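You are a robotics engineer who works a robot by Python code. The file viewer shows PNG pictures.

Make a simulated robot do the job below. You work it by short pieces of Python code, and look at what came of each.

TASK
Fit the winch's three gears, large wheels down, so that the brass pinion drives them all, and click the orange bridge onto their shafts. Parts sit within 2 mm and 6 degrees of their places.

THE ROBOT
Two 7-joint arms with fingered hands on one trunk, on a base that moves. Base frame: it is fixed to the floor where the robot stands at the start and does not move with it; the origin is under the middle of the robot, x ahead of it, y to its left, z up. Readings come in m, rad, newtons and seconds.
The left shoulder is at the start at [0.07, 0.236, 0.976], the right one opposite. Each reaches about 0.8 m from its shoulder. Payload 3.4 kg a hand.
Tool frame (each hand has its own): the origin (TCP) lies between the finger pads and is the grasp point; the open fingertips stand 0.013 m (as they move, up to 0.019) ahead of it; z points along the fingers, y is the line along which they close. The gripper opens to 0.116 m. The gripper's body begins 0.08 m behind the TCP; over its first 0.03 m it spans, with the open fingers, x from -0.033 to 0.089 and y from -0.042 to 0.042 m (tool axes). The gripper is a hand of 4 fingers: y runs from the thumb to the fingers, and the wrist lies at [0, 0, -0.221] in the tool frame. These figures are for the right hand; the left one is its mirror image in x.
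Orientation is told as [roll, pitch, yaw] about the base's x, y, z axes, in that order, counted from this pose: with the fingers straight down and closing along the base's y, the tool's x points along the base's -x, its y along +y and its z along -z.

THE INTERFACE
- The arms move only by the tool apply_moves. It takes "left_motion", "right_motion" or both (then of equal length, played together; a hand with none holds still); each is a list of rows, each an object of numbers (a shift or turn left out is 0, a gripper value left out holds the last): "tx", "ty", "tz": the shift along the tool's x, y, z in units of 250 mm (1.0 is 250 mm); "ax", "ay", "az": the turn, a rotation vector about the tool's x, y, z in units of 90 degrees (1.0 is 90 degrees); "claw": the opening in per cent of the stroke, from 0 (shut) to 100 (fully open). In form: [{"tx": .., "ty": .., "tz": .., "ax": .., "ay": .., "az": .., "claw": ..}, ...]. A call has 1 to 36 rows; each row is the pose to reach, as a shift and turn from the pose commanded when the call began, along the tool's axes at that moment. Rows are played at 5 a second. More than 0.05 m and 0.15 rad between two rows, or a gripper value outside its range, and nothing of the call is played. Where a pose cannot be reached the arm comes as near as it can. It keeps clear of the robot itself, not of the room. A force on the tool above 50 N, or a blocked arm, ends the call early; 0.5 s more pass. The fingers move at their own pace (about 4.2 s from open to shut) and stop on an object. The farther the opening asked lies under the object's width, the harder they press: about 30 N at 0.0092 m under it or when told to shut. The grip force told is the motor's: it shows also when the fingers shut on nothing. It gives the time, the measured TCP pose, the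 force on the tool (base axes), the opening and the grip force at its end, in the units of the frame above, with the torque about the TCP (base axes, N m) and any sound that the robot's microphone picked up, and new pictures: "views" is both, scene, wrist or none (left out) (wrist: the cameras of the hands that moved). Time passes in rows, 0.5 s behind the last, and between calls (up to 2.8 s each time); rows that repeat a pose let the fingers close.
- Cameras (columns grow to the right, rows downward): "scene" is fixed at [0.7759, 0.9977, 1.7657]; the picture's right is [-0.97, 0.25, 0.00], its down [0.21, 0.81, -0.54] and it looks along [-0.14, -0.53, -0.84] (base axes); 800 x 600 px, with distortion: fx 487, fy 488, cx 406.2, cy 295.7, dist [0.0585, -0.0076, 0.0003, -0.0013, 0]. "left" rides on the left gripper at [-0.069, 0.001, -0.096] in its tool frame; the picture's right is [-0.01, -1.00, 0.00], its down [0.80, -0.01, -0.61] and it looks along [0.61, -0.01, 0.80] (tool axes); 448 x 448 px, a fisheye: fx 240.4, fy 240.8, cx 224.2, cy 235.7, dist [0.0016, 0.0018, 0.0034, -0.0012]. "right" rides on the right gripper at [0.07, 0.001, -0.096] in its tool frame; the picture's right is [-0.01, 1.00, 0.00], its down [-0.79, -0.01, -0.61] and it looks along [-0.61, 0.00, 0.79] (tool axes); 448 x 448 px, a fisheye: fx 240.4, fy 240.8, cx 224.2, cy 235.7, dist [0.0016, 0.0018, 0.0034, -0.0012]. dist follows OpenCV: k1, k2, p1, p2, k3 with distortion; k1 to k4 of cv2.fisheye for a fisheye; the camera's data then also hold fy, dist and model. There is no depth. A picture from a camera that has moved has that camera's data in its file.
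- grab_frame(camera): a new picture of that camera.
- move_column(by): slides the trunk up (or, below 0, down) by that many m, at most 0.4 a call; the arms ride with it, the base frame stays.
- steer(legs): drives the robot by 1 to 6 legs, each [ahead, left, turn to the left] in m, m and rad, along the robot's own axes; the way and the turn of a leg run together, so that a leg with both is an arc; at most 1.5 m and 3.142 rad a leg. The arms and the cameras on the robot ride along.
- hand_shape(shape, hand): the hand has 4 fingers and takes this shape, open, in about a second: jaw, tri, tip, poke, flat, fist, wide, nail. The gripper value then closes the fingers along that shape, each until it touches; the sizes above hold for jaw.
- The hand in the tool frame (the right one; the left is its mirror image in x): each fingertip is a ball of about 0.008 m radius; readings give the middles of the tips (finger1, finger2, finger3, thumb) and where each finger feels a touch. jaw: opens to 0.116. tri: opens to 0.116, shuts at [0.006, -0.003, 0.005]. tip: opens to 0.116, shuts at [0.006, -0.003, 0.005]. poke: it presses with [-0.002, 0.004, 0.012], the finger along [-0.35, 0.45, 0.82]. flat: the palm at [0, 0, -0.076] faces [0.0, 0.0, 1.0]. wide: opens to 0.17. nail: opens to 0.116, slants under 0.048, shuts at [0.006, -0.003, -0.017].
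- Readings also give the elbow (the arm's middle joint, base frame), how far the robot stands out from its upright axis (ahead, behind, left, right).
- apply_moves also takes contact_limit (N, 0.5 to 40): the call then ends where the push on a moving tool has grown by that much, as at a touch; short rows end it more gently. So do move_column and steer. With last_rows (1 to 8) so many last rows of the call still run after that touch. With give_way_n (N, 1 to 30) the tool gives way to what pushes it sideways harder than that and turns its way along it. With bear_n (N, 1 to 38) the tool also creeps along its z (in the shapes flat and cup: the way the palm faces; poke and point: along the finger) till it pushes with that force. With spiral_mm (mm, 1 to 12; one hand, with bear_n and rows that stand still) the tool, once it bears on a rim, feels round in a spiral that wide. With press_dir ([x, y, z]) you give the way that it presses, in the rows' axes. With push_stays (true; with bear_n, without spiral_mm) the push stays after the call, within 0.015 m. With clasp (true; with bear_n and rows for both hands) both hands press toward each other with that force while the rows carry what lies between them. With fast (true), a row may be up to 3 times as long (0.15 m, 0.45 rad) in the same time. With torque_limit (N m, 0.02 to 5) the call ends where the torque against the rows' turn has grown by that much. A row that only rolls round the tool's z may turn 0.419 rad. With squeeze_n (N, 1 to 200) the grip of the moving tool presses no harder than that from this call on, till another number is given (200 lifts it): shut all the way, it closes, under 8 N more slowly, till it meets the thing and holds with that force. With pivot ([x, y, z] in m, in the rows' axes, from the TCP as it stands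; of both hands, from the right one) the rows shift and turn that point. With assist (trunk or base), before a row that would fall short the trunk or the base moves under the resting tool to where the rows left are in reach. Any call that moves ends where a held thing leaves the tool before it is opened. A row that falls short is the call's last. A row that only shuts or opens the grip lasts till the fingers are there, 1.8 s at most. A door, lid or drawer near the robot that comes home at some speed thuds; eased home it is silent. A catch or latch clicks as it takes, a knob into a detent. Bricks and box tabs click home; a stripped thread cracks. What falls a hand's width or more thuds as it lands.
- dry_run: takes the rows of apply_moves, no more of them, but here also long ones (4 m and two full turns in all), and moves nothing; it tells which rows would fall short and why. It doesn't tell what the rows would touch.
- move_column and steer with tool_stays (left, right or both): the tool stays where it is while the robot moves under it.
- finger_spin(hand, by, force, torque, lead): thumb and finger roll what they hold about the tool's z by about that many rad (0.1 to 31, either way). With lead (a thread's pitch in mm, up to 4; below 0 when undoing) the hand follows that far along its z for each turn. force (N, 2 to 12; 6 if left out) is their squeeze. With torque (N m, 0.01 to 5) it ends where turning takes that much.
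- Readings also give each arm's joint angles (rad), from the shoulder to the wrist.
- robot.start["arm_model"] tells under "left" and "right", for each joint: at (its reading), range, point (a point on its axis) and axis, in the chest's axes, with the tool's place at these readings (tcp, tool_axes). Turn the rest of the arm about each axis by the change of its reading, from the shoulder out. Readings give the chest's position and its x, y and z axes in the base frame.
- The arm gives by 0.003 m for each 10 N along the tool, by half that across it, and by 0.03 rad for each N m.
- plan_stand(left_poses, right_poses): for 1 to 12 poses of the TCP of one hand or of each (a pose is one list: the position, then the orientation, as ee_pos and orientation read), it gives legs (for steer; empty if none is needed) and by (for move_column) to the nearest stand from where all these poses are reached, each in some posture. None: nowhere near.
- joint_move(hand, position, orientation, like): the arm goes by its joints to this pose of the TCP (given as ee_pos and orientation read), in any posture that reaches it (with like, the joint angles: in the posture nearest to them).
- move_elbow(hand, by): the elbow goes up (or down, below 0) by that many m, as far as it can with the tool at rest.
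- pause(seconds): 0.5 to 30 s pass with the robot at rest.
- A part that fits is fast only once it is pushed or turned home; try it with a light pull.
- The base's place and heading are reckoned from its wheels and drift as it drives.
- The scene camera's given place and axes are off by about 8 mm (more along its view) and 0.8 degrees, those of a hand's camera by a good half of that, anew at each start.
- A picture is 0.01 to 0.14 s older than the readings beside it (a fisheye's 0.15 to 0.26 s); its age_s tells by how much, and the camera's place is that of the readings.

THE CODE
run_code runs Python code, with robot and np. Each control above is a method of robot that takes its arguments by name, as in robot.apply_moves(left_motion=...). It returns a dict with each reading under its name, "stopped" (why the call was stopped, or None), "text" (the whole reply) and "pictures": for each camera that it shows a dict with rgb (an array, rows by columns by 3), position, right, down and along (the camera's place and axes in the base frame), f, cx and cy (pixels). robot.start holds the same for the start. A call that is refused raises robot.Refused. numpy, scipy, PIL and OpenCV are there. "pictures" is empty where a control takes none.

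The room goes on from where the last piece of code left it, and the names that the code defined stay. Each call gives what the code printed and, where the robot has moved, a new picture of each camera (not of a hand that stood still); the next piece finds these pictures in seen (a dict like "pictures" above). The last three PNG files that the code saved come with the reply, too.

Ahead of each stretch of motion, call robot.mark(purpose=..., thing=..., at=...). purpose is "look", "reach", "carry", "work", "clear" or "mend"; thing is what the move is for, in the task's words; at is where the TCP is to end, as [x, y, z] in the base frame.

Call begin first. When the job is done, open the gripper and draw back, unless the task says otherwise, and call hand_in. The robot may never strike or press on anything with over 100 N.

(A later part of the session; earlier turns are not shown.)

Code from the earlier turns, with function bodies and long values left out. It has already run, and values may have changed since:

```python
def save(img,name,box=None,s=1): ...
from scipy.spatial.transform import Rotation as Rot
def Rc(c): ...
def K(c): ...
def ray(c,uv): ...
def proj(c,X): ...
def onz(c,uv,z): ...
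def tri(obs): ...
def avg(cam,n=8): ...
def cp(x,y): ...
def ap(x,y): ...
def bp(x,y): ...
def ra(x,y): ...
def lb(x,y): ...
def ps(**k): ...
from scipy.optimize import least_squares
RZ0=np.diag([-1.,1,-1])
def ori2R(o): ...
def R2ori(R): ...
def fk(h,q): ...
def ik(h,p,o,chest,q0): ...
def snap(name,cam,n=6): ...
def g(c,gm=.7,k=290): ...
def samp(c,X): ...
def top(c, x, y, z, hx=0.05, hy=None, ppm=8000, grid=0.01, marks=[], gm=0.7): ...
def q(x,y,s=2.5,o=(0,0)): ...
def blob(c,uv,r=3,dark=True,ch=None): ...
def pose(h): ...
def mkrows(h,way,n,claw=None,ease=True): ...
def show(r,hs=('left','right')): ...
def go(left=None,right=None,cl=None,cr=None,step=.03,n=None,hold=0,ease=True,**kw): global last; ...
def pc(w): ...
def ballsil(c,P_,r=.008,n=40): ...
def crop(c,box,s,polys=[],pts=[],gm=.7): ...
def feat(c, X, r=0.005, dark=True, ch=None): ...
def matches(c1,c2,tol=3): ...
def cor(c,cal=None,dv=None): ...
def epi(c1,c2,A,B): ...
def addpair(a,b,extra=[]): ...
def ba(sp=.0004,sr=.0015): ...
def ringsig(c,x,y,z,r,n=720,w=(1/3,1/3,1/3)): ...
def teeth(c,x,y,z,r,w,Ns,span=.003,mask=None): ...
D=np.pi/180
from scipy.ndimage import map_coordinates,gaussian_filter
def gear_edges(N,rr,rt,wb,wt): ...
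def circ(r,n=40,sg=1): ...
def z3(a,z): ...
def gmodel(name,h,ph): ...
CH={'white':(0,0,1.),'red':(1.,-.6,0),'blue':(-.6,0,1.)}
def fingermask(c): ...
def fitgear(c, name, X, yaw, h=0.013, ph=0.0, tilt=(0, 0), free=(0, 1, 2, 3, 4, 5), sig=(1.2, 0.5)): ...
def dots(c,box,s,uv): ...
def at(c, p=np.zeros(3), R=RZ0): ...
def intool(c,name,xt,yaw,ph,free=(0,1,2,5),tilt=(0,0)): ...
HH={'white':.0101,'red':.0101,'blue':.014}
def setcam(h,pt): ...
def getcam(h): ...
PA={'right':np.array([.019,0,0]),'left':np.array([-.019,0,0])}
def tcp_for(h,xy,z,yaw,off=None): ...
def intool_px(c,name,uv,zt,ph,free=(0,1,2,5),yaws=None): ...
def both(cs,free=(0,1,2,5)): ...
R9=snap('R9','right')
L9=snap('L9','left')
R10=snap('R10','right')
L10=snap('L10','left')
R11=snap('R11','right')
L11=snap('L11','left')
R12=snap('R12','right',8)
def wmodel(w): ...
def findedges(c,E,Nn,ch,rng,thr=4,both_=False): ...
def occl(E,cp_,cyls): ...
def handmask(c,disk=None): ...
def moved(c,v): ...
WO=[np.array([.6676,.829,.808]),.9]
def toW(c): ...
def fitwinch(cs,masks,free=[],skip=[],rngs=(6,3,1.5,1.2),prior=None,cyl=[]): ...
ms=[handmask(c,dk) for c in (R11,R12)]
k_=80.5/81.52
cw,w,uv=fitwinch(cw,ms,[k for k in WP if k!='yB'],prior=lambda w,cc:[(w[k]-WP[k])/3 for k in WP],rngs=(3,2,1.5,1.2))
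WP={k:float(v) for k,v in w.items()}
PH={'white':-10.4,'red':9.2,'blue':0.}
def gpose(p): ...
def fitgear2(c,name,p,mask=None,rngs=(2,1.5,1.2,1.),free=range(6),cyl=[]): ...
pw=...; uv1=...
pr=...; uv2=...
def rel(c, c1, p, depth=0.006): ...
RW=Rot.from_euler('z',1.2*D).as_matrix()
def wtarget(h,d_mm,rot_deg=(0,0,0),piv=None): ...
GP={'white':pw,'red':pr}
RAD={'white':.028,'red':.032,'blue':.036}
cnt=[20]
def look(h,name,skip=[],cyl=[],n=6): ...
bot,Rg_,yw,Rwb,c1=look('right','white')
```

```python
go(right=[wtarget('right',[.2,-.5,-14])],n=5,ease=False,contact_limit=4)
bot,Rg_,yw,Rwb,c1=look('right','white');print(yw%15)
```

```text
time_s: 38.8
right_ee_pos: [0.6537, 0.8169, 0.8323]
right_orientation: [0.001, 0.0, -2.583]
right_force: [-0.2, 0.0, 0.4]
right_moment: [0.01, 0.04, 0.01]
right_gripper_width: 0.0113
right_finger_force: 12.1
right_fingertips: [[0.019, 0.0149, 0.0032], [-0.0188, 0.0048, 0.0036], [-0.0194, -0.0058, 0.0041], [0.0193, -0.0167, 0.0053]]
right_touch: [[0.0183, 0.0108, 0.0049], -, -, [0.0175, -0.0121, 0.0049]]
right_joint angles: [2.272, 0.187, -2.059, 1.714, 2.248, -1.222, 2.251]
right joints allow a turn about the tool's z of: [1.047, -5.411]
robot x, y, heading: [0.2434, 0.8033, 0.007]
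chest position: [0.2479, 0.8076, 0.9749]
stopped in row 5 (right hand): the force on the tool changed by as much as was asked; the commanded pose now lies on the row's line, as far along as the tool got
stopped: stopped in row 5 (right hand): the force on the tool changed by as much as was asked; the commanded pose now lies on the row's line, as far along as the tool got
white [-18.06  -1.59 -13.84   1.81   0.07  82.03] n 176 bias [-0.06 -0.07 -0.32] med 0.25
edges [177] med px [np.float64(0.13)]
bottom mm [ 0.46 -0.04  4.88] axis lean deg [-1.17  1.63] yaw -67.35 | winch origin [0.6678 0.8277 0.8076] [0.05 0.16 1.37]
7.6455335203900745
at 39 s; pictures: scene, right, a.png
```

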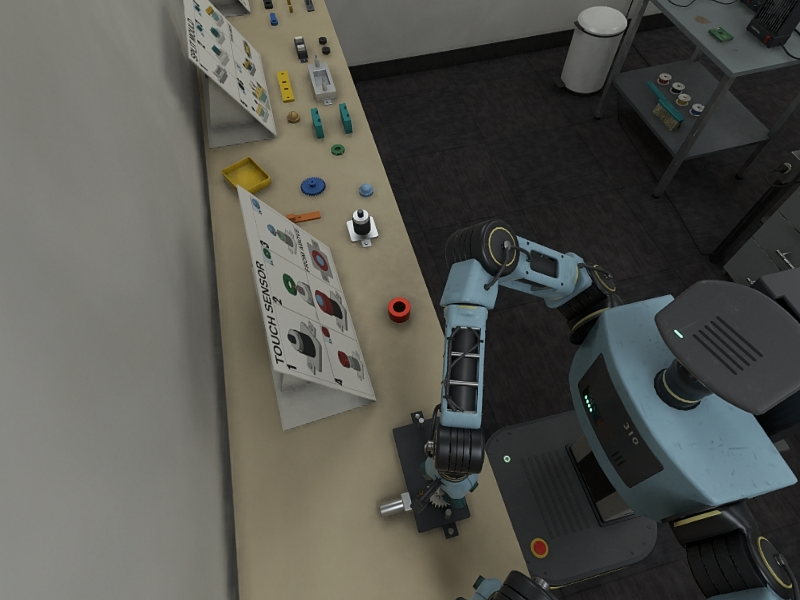

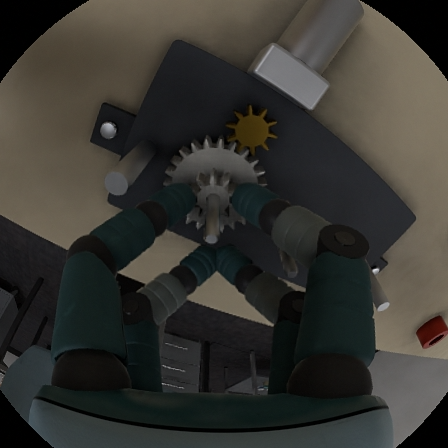

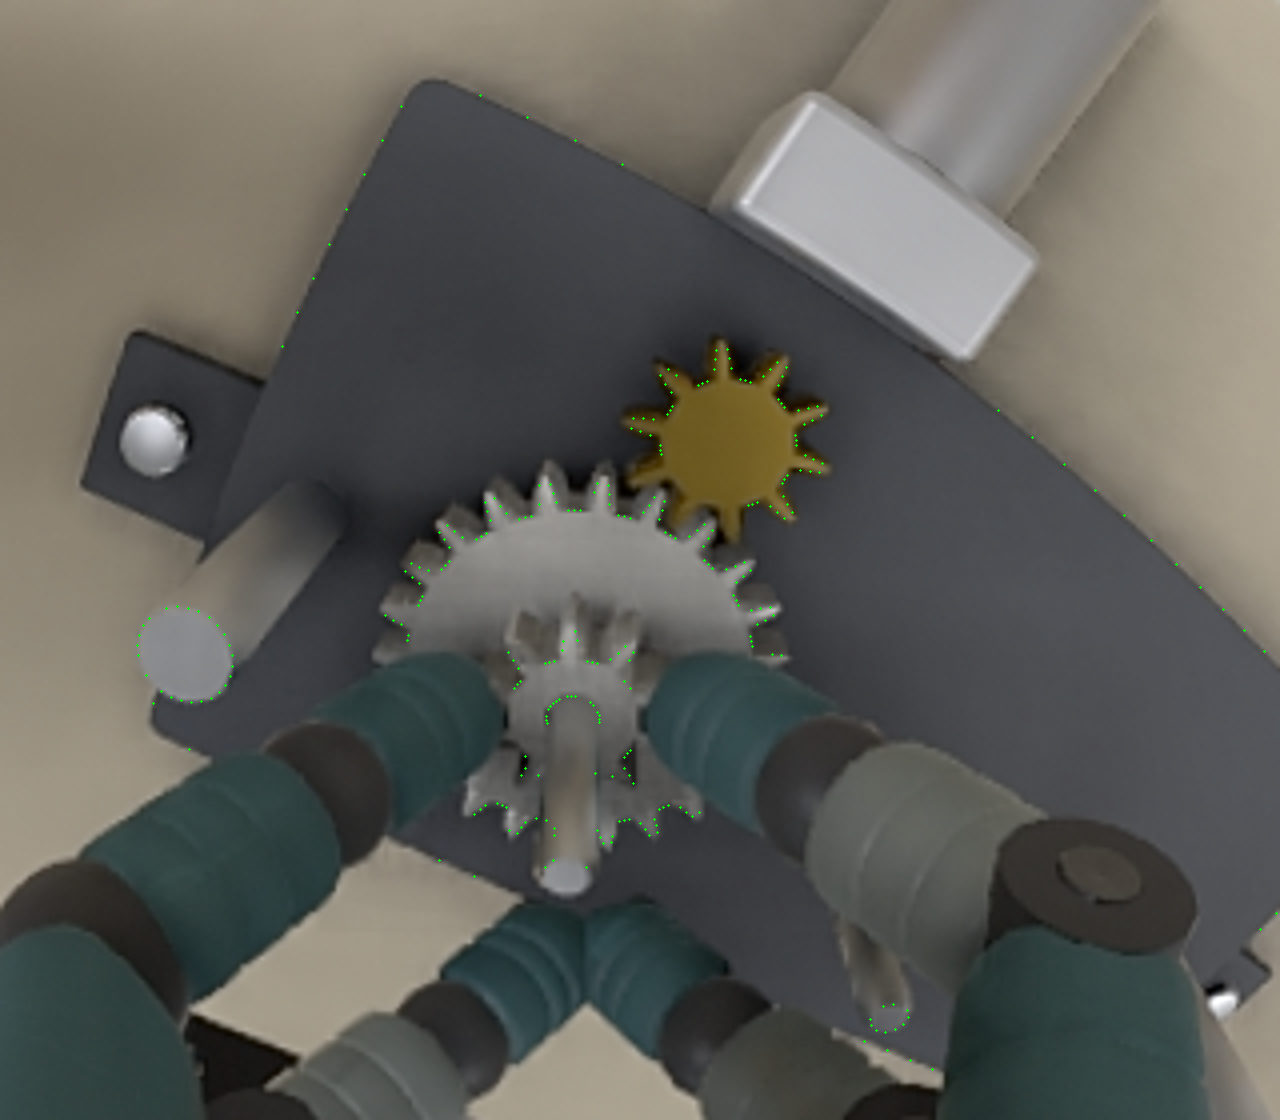

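```python
robot.mark(purpose='clear',thing='white gear',at=[0.645,0.60,0.925])
rows=[{'claw':pc(.032)}]+mkrows('right',[wtarget('right',[0,0,54])],4)
last=robot.apply_moves(right_motion=rows+rows[-1:]);show(last,['right'])
def seat(h,items,box=(70,20,390,300),skip=[]):
    cnt[0]+=1;c=snap(h[0].upper()+str(cnt[0]),h,6);m=handmask(c)
    cy=[(p[0]/1000,p[1]/1000,RAD[n],p[2]/1000-.006,p[2]/1000) for n,p in items]
    cw,_,uw=fitwinch([toW(cor(c))],[m],rngs=(7,4,2,1.2),cyl=cy,skip=skip);U=[uw[0]];out={}
    for i,(n,p) in enumerate(items):
        out[n],uv=fitgear2(cw[0],n,p,m,rngs=(3,2,1.5,1.2,1.),cyl=cy[i+1:]+[(0,y/1000,.0035,0,.05) for y in (0,WP['yR'],WP['yB'])]);U.append(uv)
    save(dots(c,box,4,np.concatenate(U)),'a.png');return out,cw[0]
o,c1=seat('right',[('white',[0,0,8.7,0,0,-67.4])])
```

```text
time_s: 41.0
right_ee_pos: [0.6541, 0.8161, 0.8863]
right_orientation: [0.001, 0.0, -2.583]
right_force: [-0.3, 0.6, 0.4]
right_moment: [0.0, 0.0, -0.03]
right_gripper_width: 0.0318
right_finger_force: 0.1
right_fingertips: [[0.019, 0.0241, 0.0054], [-0.0183, 0.0235, 0.0042], [-0.0193, -0.0249, 0.0056], [0.0188, -0.0237, 0.0048]]
right_joint angles: [2.325, 0.209, -1.981, 1.646, 2.302, -1.358, 2.218]
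right joints allow a turn about the tool's z of: [1.047, -5.411]
robot x, y, heading: [0.2434, 0.8033, 0.007]
chest position: [0.2481, 0.8076, 0.9749]
edges [189] med px [np.float64(0.114)]
white [  0.13  -0.11  10.09   0.16  -0.31 -67.51] n 257 bias [0.05 0.02 0.  ] med 0.18
at 41 s; pictures: scene, right, a.png
```

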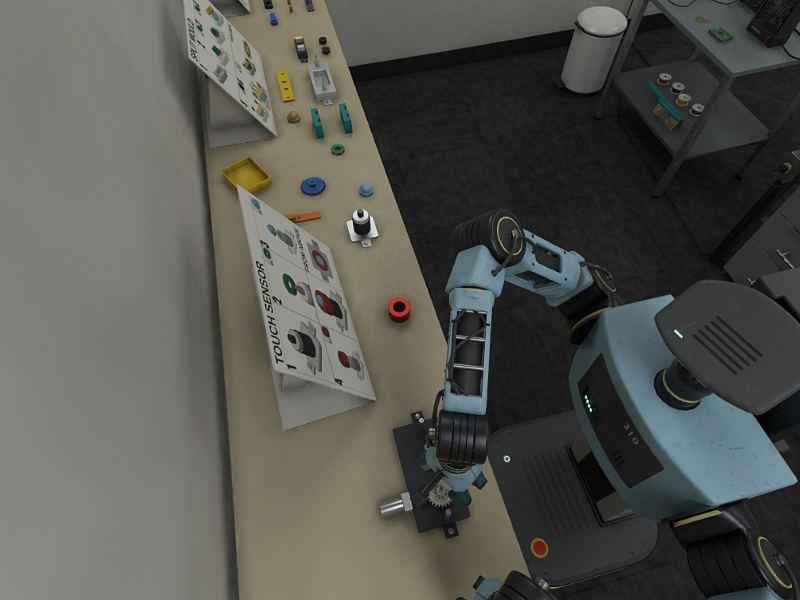

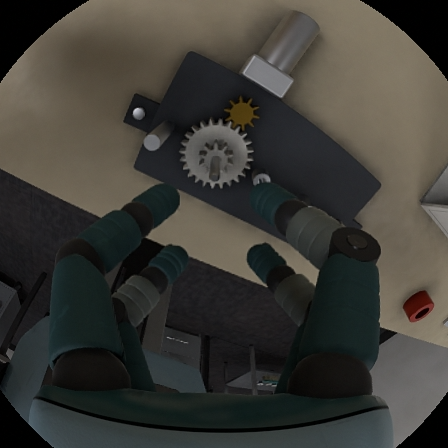

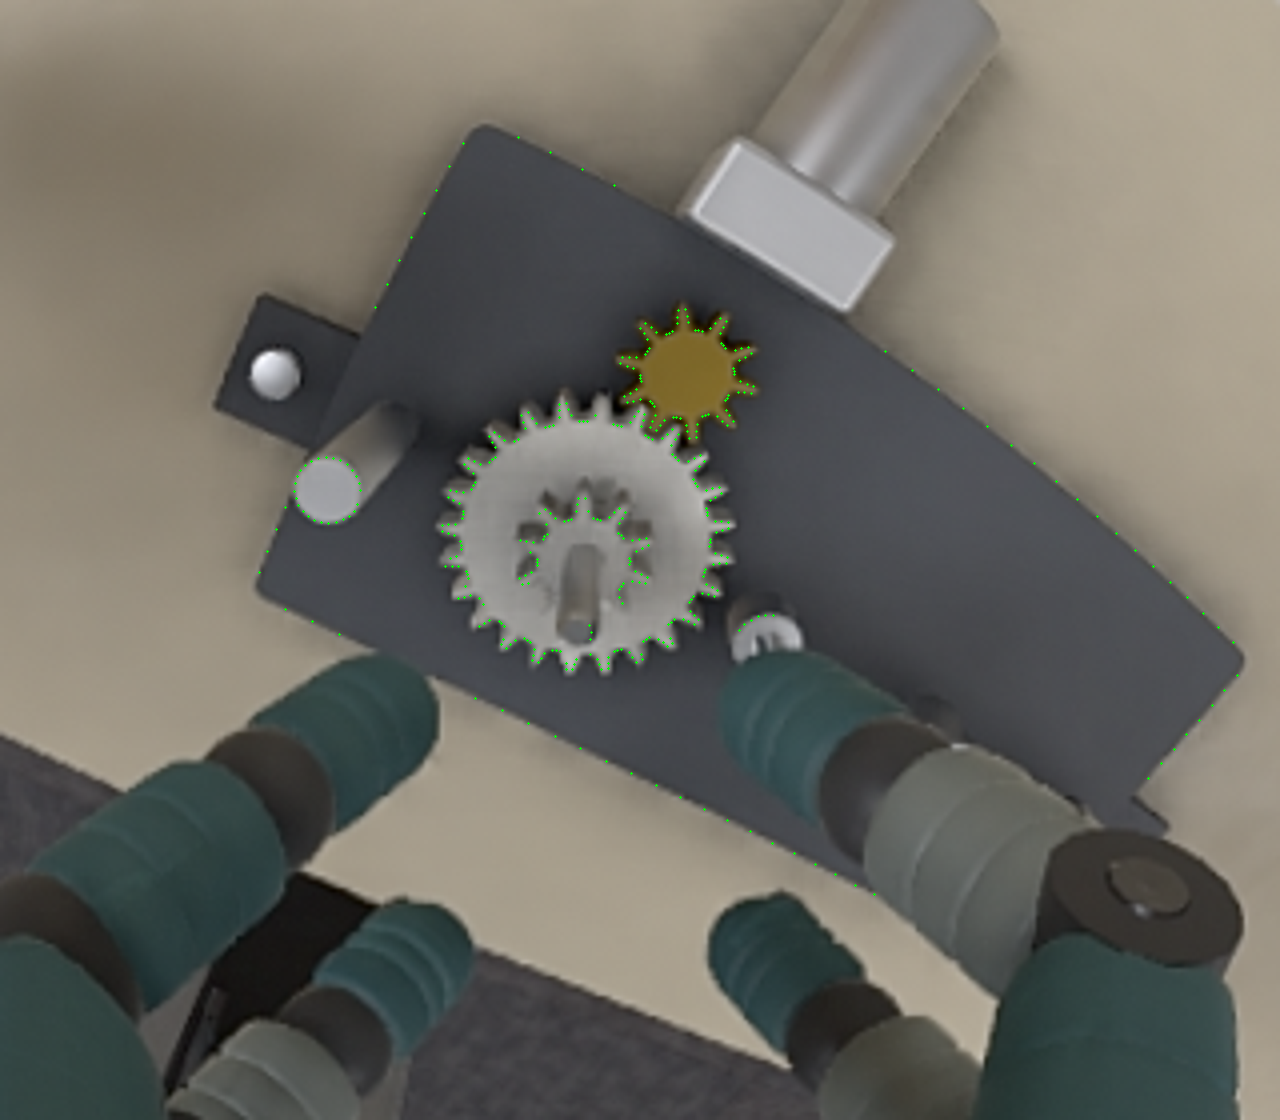

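```python
WO[0]=np.array([.668,.828,.8068]);WO[1]=1.3;RW=Rot.from_euler('z',1.3*D).as_matrix()
rel.__defaults__=(.007,)
robot.mark(purpose='carry',thing='red gear',at=list(tcp_for('left',[.6689,.7898],.840,35.75)[0]))
go(right=[([.648,.76,.91],None),([.63,.57,.925],None)],left=[tcp_for('left',[.670,.815],.899,35.75),tcp_for('left',[.6689,.7898],.886,35.75)],n=11,hold=1)
bot,Rg_,yw,Rwb,c1=look('left','red',cyl=[(0,0,.028,.003,.011)]);print(yw%12.857)
```

```text
time_s: 44.5
left_ee_pos: [0.6539, 0.7793, 0.8858]
left_orientation: [-0.003, 0.003, 0.619]
left_force: [0.3, 0.1, -0.1]
left_moment: [-0.05, 0.01, 0.05]
left_gripper_width: 0.013
left_finger_force: 11.4
left_fingertips: [[-0.019, 0.0155, 0.0038], [0.019, 0.0055, 0.004], [0.0186, -0.0054, 0.0038], [-0.0196, -0.0168, 0.004]]
left_touch: [[-0.0178, 0.0109, 0.0058], -, -, [-0.0178, -0.0124, 0.0041]]
left_joint angles: [2.105, 0.19, -1.74, 1.574, -1.047, 1.513, 0.365]
right_ee_pos: [0.6315, 0.571, 0.9232]
right_orientation: [0.001, 0.0, -2.583]
right_force: [-0.1, -0.6, -0.2]
right_moment: [0.01, 0.04, -0.01]
right_gripper_width: 0.0318
right_finger_force: 0.1
right_fingertips: [[0.019, 0.0241, 0.0054], [-0.0183, 0.0235, 0.0042], [-0.0193, -0.0249, 0.0056], [0.0188, -0.0237, 0.0048]]
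right_joint angles: [2.543, 1.028, -2.107, 2.028, 2.124, -1.67, 1.916]
left joints allow a turn about the tool's z of: [3.491, -3.316]
right joints allow a turn about the tool's z of: [1.222, -5.061]
robot x, y, heading: [0.2434, 0.8033, 0.007]
chest position: [0.2478, 0.8048, 0.9744]
stopped: None
red [ 18.7   -0.36 -14.14  -1.18  -0.66 135.05] n 195 bias [ 0.1  -0.03  0.15] med 0.27
edges [156] med px [np.float64(0.116)]
bottom mm [ -1.07 -37.99  57.18] axis lean deg [-1.4   0.64] yaw 169.8 | winch origin [0.6698 0.8275 0.8073] [-0.19  0.24  0.71]
2.6551558514081535
at 45 s; pictures: scene, right, left, a.png
```

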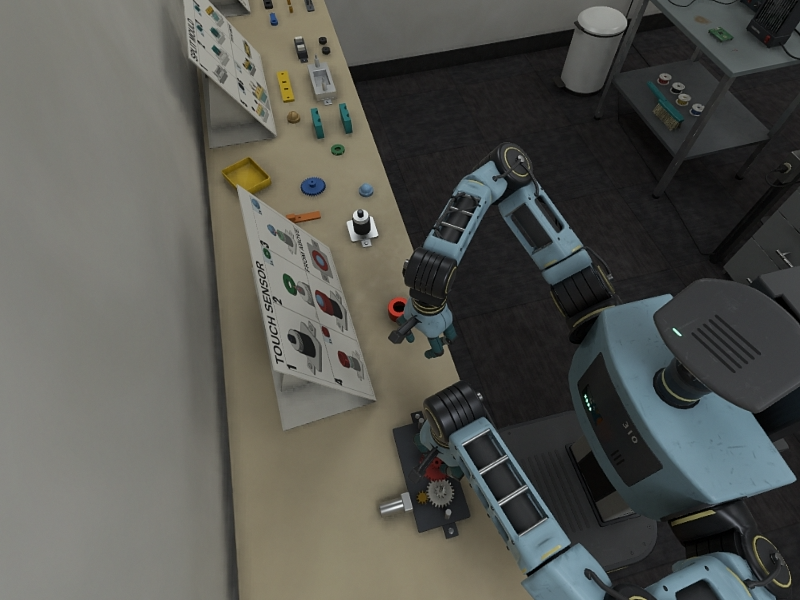

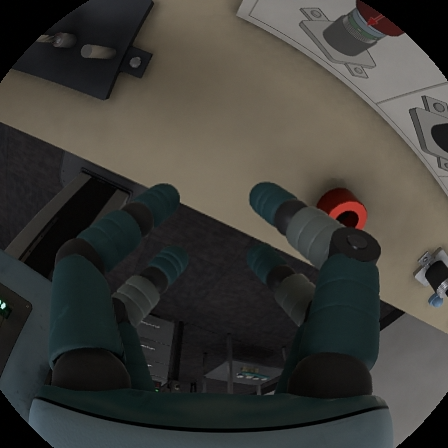

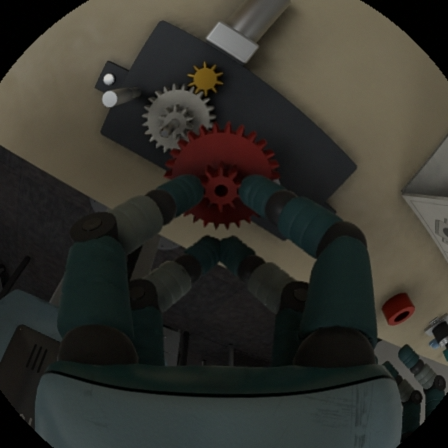

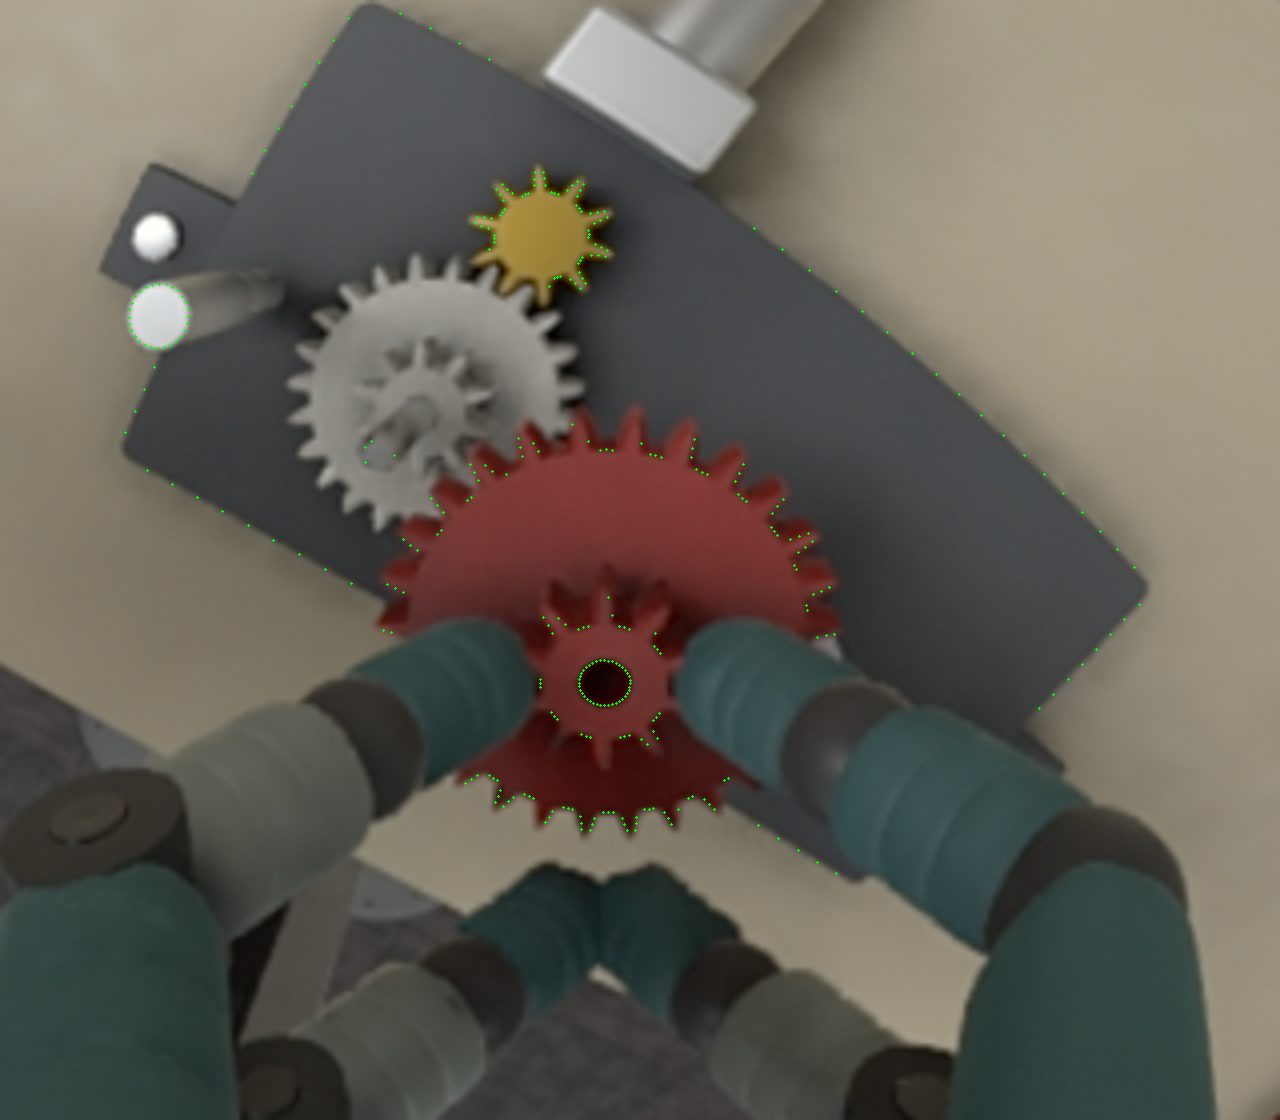

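```python
go(left=[wtarget('left',[1.07,-.25,-5.2],(.6,1.3,-.5))],n=2,hold=1)
bot,Rg_,yw,Rwb,c1=look('left','red',cyl=[(0,0,.028,.003,.011)],skip=['ws']);print(yw%12.857)
```

```text
time_s: 45.3
left_ee_pos: [0.6551, 0.7796, 0.8813]
left_orientation: [0.02, 0.01, 0.619]
left_force: [0.6, 0.4, 0.2]
left_moment: [0.04, 0.02, -0.01]
left_gripper_width: 0.013
left_finger_force: 12.2
left_fingertips: [[-0.019, 0.0155, 0.0038], [0.019, 0.0055, 0.004], [0.0186, -0.0054, 0.0038], [-0.0196, -0.0168, 0.004]]
left_touch: [[-0.0177, 0.0111, 0.0052], -, -, [-0.0187, -0.0121, 0.0039]]
left_joint angles: [2.093, 0.171, -1.747, 1.546, -1.04, 1.529, 0.354]
left joints allow a turn about the tool's z of: [3.316, -3.316]
robot x, y, heading: [0.2434, 0.8033, 0.007]
chest position: [0.2478, 0.8046, 0.9744]
stopped: None
red [ 18.73  -0.36 -14.11  -1.23  -0.76 135.03] n 201 bias [ 0.12 -0.04  0.16] med 0.28
edges [153] med px [np.float64(0.111)]
bottom mm [ -0.14 -38.03  53.29] axis lean deg [-0.63 -0.23] yaw 169.82 | winch origin [0.6696 0.8282 0.8066] [-0.19  0.43  0.68]
2.6756109978778113
at 45 s; pictures: scene, left, a.png
```

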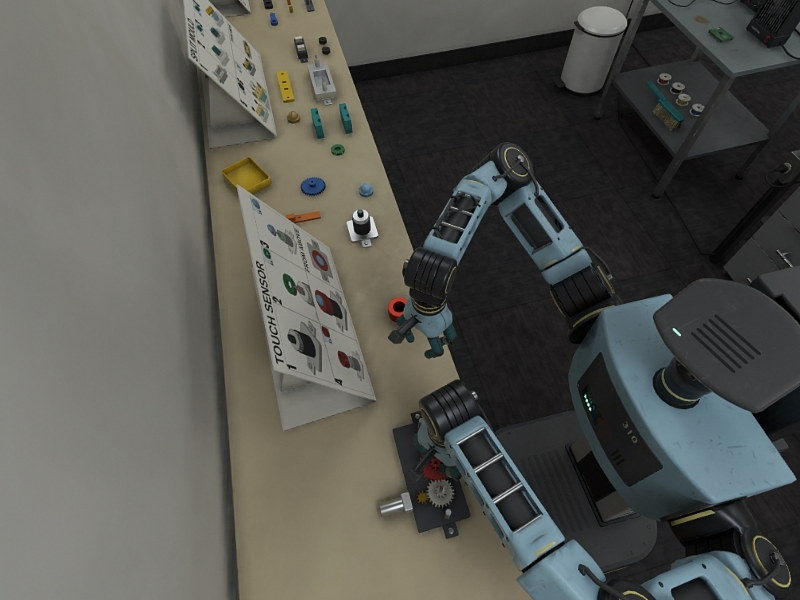

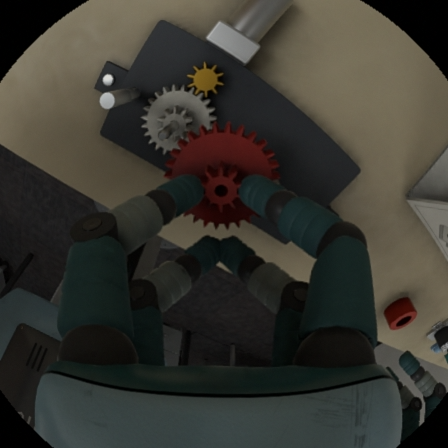

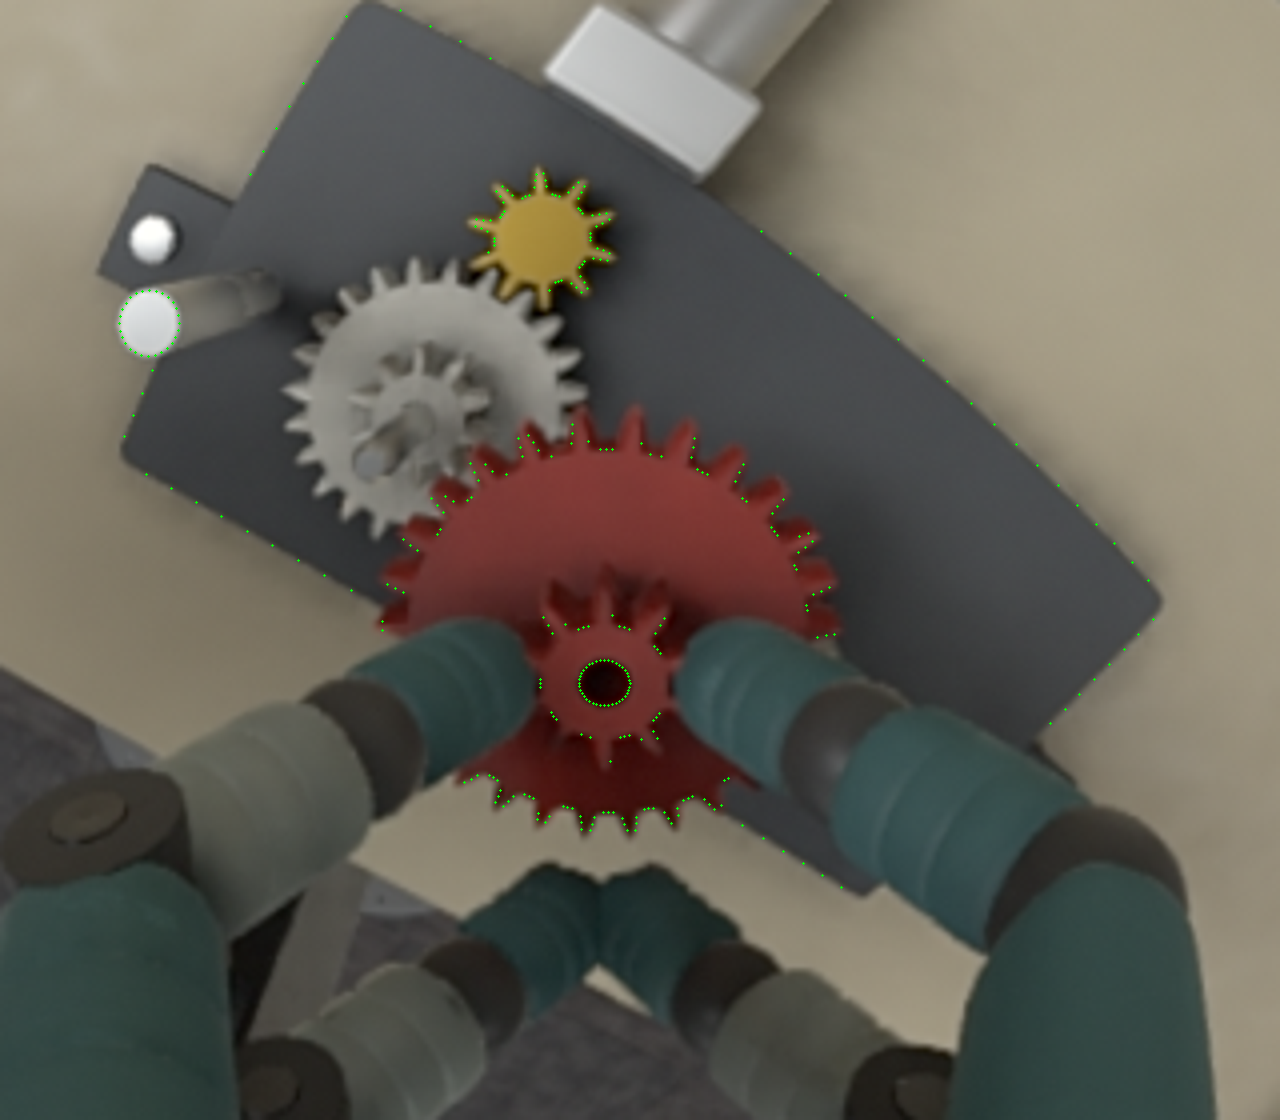

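```python
go(left=[wtarget('left',[.14,-.2,-2]),wtarget('left',[.14,-.2,-43])],n=12,ease=False,contact_limit=3.5)
bot,Rg_,yw,Rwb,c1=look('left','red',cyl=[(0,0,.028,.003,.011)],skip=['ws']);print(yw%12.857)
```

```text
time_s: 48.6
left_ee_pos: [0.6558, 0.779, 0.8418]
left_orientation: [0.019, 0.01, 0.619]
left_force: [0.2, 0.1, 0.3]
left_moment: [0.03, -0.01, 0.02]
left_gripper_width: 0.0135
left_finger_force: 11.9
left_fingertips: [[-0.019, 0.0155, 0.0038], [0.019, 0.0055, 0.004], [0.0186, -0.0054, 0.0038], [-0.0196, -0.0168, 0.004]]
left_touch: [[-0.0181, 0.0113, 0.0044], -, -, [-0.0186, -0.0124, 0.0039]]
left_joint angles: [2.049, 0.169, -1.808, 1.599, -1.084, 1.436, 0.375]
left joints allow a turn about the tool's z of: [3.316, -3.142]
robot x, y, heading: [0.2434, 0.8033, 0.007]
chest position: [0.2477, 0.8046, 0.9746]
stopped in row 12 (left hand): the force on the tool changed by as much as was asked; the commanded pose now lies on the row's line, as far along as the tool got
stopped: stopped in row 12 (left hand): the force on the tool changed by as much as was asked; the commanded pose now lies on the row's line, as far along as the tool got
red [ 18.37  -0.25 -14.5   -0.6    0.03 134.98] n 169 bias [ 0.21  0.15 -0.06] med 0.38
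edges [150] med px [np.float64(0.104)]
bottom mm [ -0.44 -38.35  11.64] axis lean deg [ 0.56 -0.44] yaw 169.69 | winch origin [0.6704 0.8279 0.8082] [-0.39  0.21  0.75]
2.5479535733289254
at 49 s; pictures: scene, left, a.png
```

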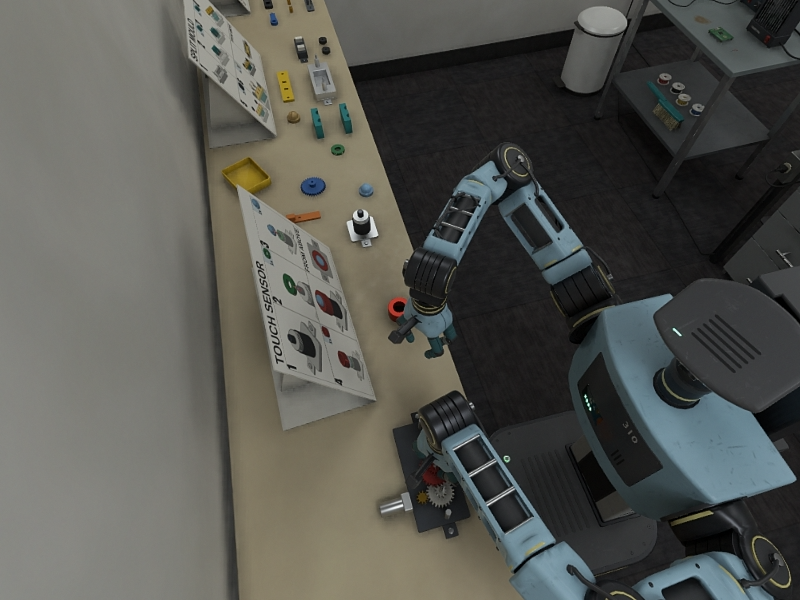

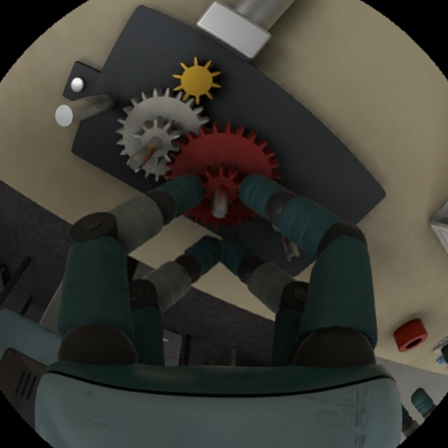

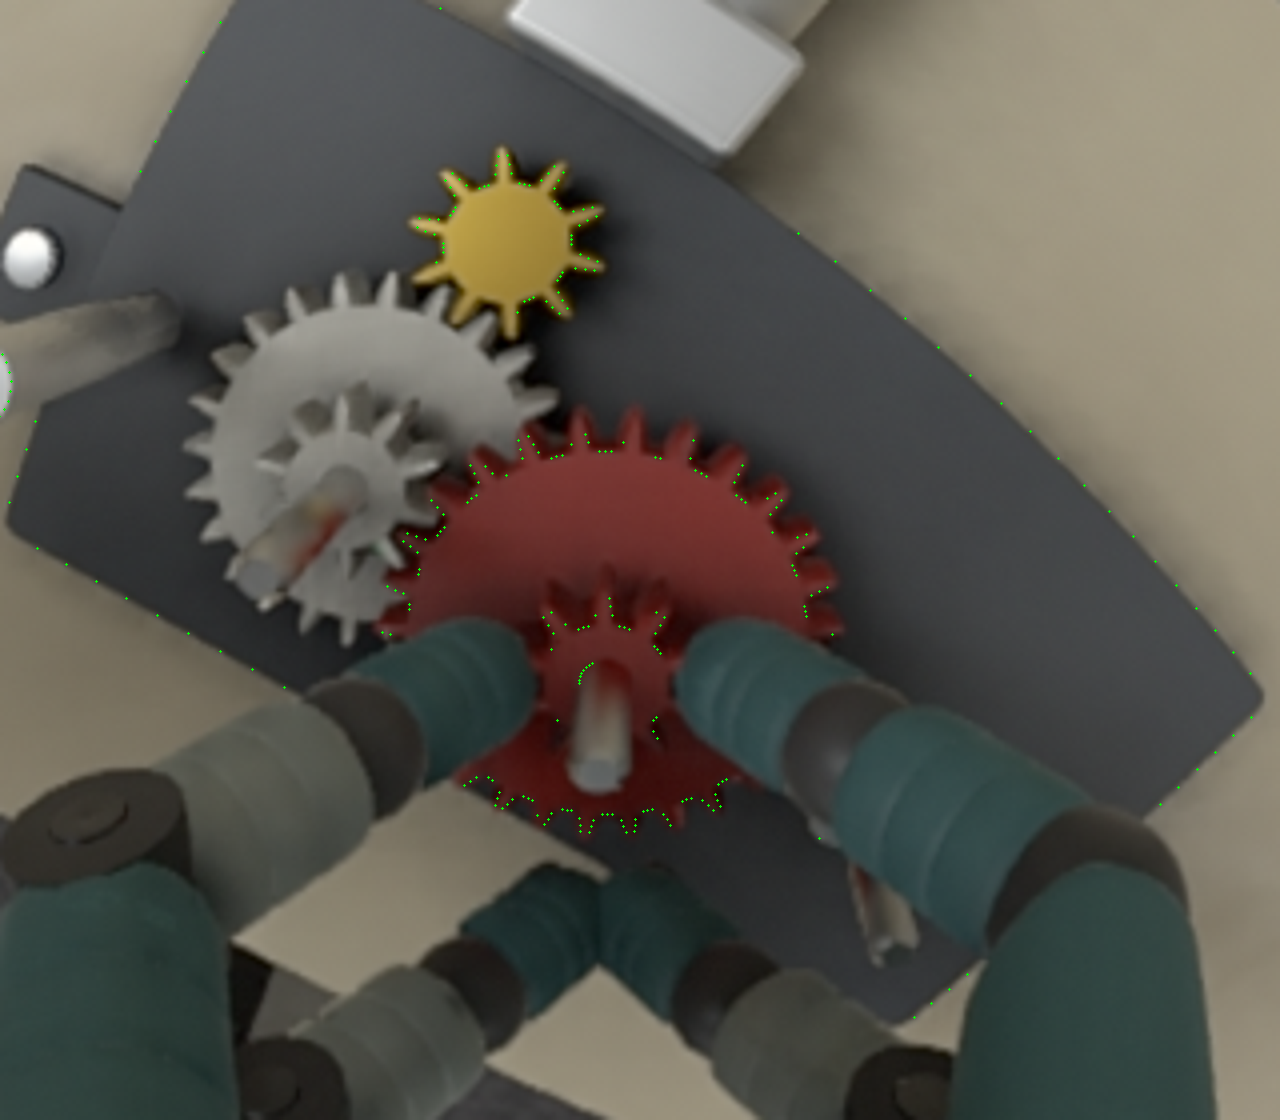

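```python
robot.mark(purpose='clear',thing='red gear',at=[0.655,0.80,0.925])
rows=[{'claw':pc(.032)}]+mkrows('left',[wtarget('left',[0,0,40]),([.652,.80,.925],[0,0,10*D])],9)
last=robot.apply_moves(left_motion=rows+rows[-1:]);show(last,['left'])
o,c1=seat('left',[('white',[0,0,10,0,0,-67.5]),('red',[0,-38.24,19,0,0,169.7])],box=(110,30,370,230),skip=['ws','rs'])
SE=o
```

```text
time_s: 51.6
left_ee_pos: [0.6509, 0.7991, 0.9231]
left_orientation: [0.005, 0.001, 0.173]
left_force: [-0.5, 0.0, 0.6]
left_moment: [0.03, 0.03, 0.0]
left_gripper_width: 0.0338
left_finger_force: 0.0
left_fingertips: [[-0.019, 0.025, 0.004], [0.0194, 0.0238, 0.0043], [0.0184, -0.0227, 0.0033], [-0.0187, -0.0236, 0.0037]]
left_joint angles: [2.108, 0.248, -1.644, 1.569, -1.051, 1.637, -0.089]
left joints allow a turn about the tool's z of: [2.967, -3.665]
robot x, y, heading: [0.2434, 0.8033, 0.007]
chest position: [0.2477, 0.8048, 0.9747]
edges [220] med px [np.float64(0.202)]
white [ -0.34   0.26   8.57  -0.23  -0.13 -67.74] n 199 bias [0.25 0.17 0.  ] med 0.27
red [ -0.4  -38.25  17.75  -1.08   0.24 169.73] n 181 bias [0.49 0.22 0.  ] med 0.53
at 52 s; pictures: scene, left, a.png
```

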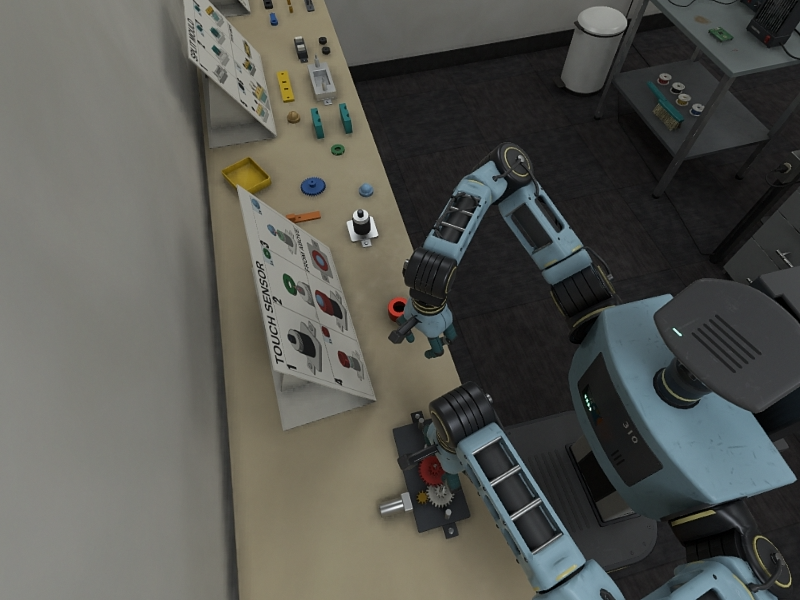

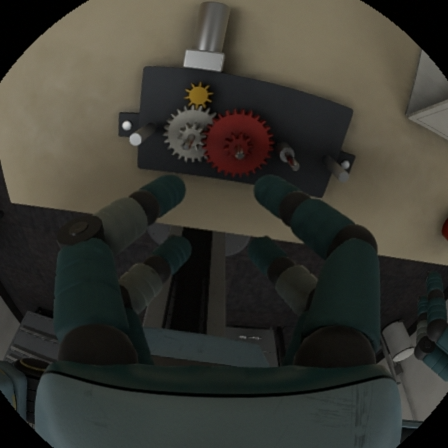

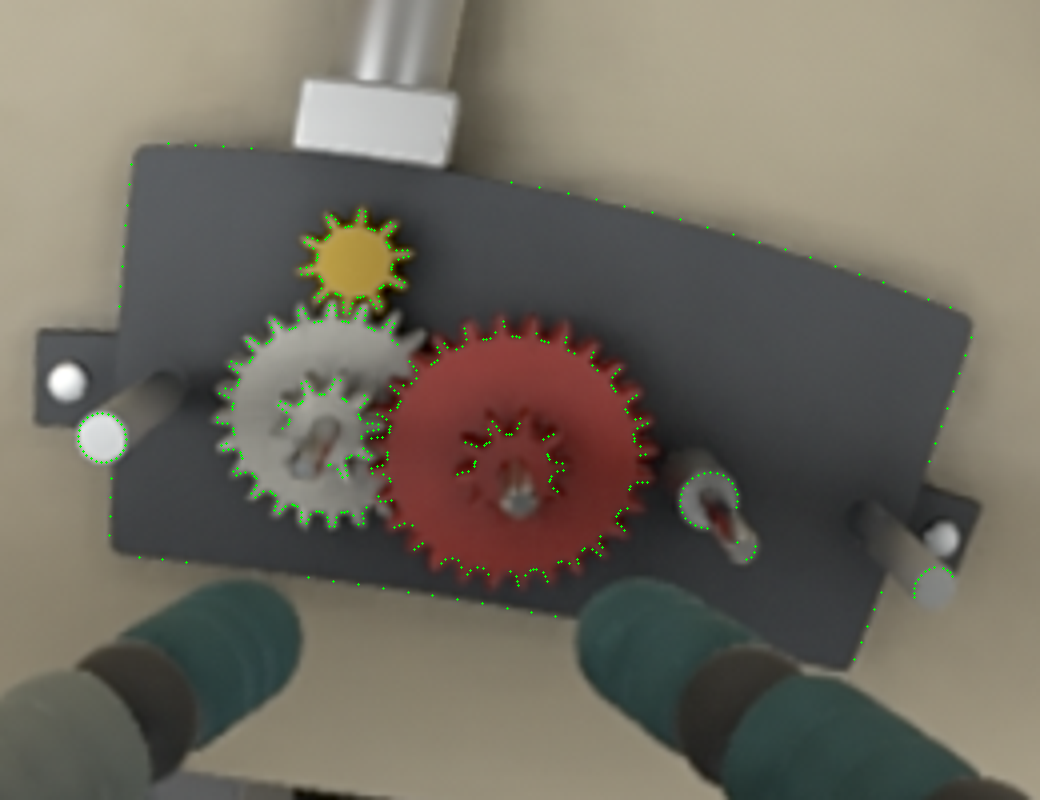

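```python
robot.mark(purpose='reach',thing='blue gear and orange bridge',at=[0.769,-0.022,0.825])
last=robot.steer(legs=[[0.0314,-0.78,0]]);show(last)
R13=snap('R13','right');L13=snap('L13','left');S2=snap('S2','scene',4)
save(g(R13),'a.png',None,2);save(g(L13),'b.png',None,2)
save(crop(R10,(335,130,440,245),9),'c.png')
```

```text
time_s: 56.2
left_ee_pos: [0.6934, 0.008, 0.9237]
left_orientation: [0.004, 0.001, 0.178]
left_force: [-0.5, 0.3, 0.2]
left_moment: [-0.02, 0.02, -0.01]
left_gripper_width: 0.0338
left_finger_force: 0.0
left_fingertips: [[-0.019, 0.025, 0.004], [0.0194, 0.0238, 0.0043], [0.0184, -0.0227, 0.0033], [-0.0187, -0.0236, 0.0037]]
left_joint angles: [2.108, 0.25, -1.646, 1.569, -1.051, 1.637, -0.089]
right_ee_pos: [0.6723, -0.2207, 0.9229]
right_orientation: [-0.001, 0.0, -2.58]
right_force: [0.0, -0.8, 0.0]
right_moment: [0.02, 0.01, 0.0]
right_gripper_width: 0.0318
right_finger_force: 0.1
right_fingertips: [[0.019, 0.0241, 0.0054], [-0.0183, 0.0235, 0.0042], [-0.0193, -0.0249, 0.0056], [0.0188, -0.0237, 0.0048]]
right_joint angles: [2.543, 1.028, -2.107, 2.028, 2.124, -1.669, 1.916]
robot x, y, heading: [0.2856, 0.0124, 0.012]
chest position: [0.2882, 0.0121, 0.9749]
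at 56 s; pictures: scene, right, left, a.png, b.png, c.png
```

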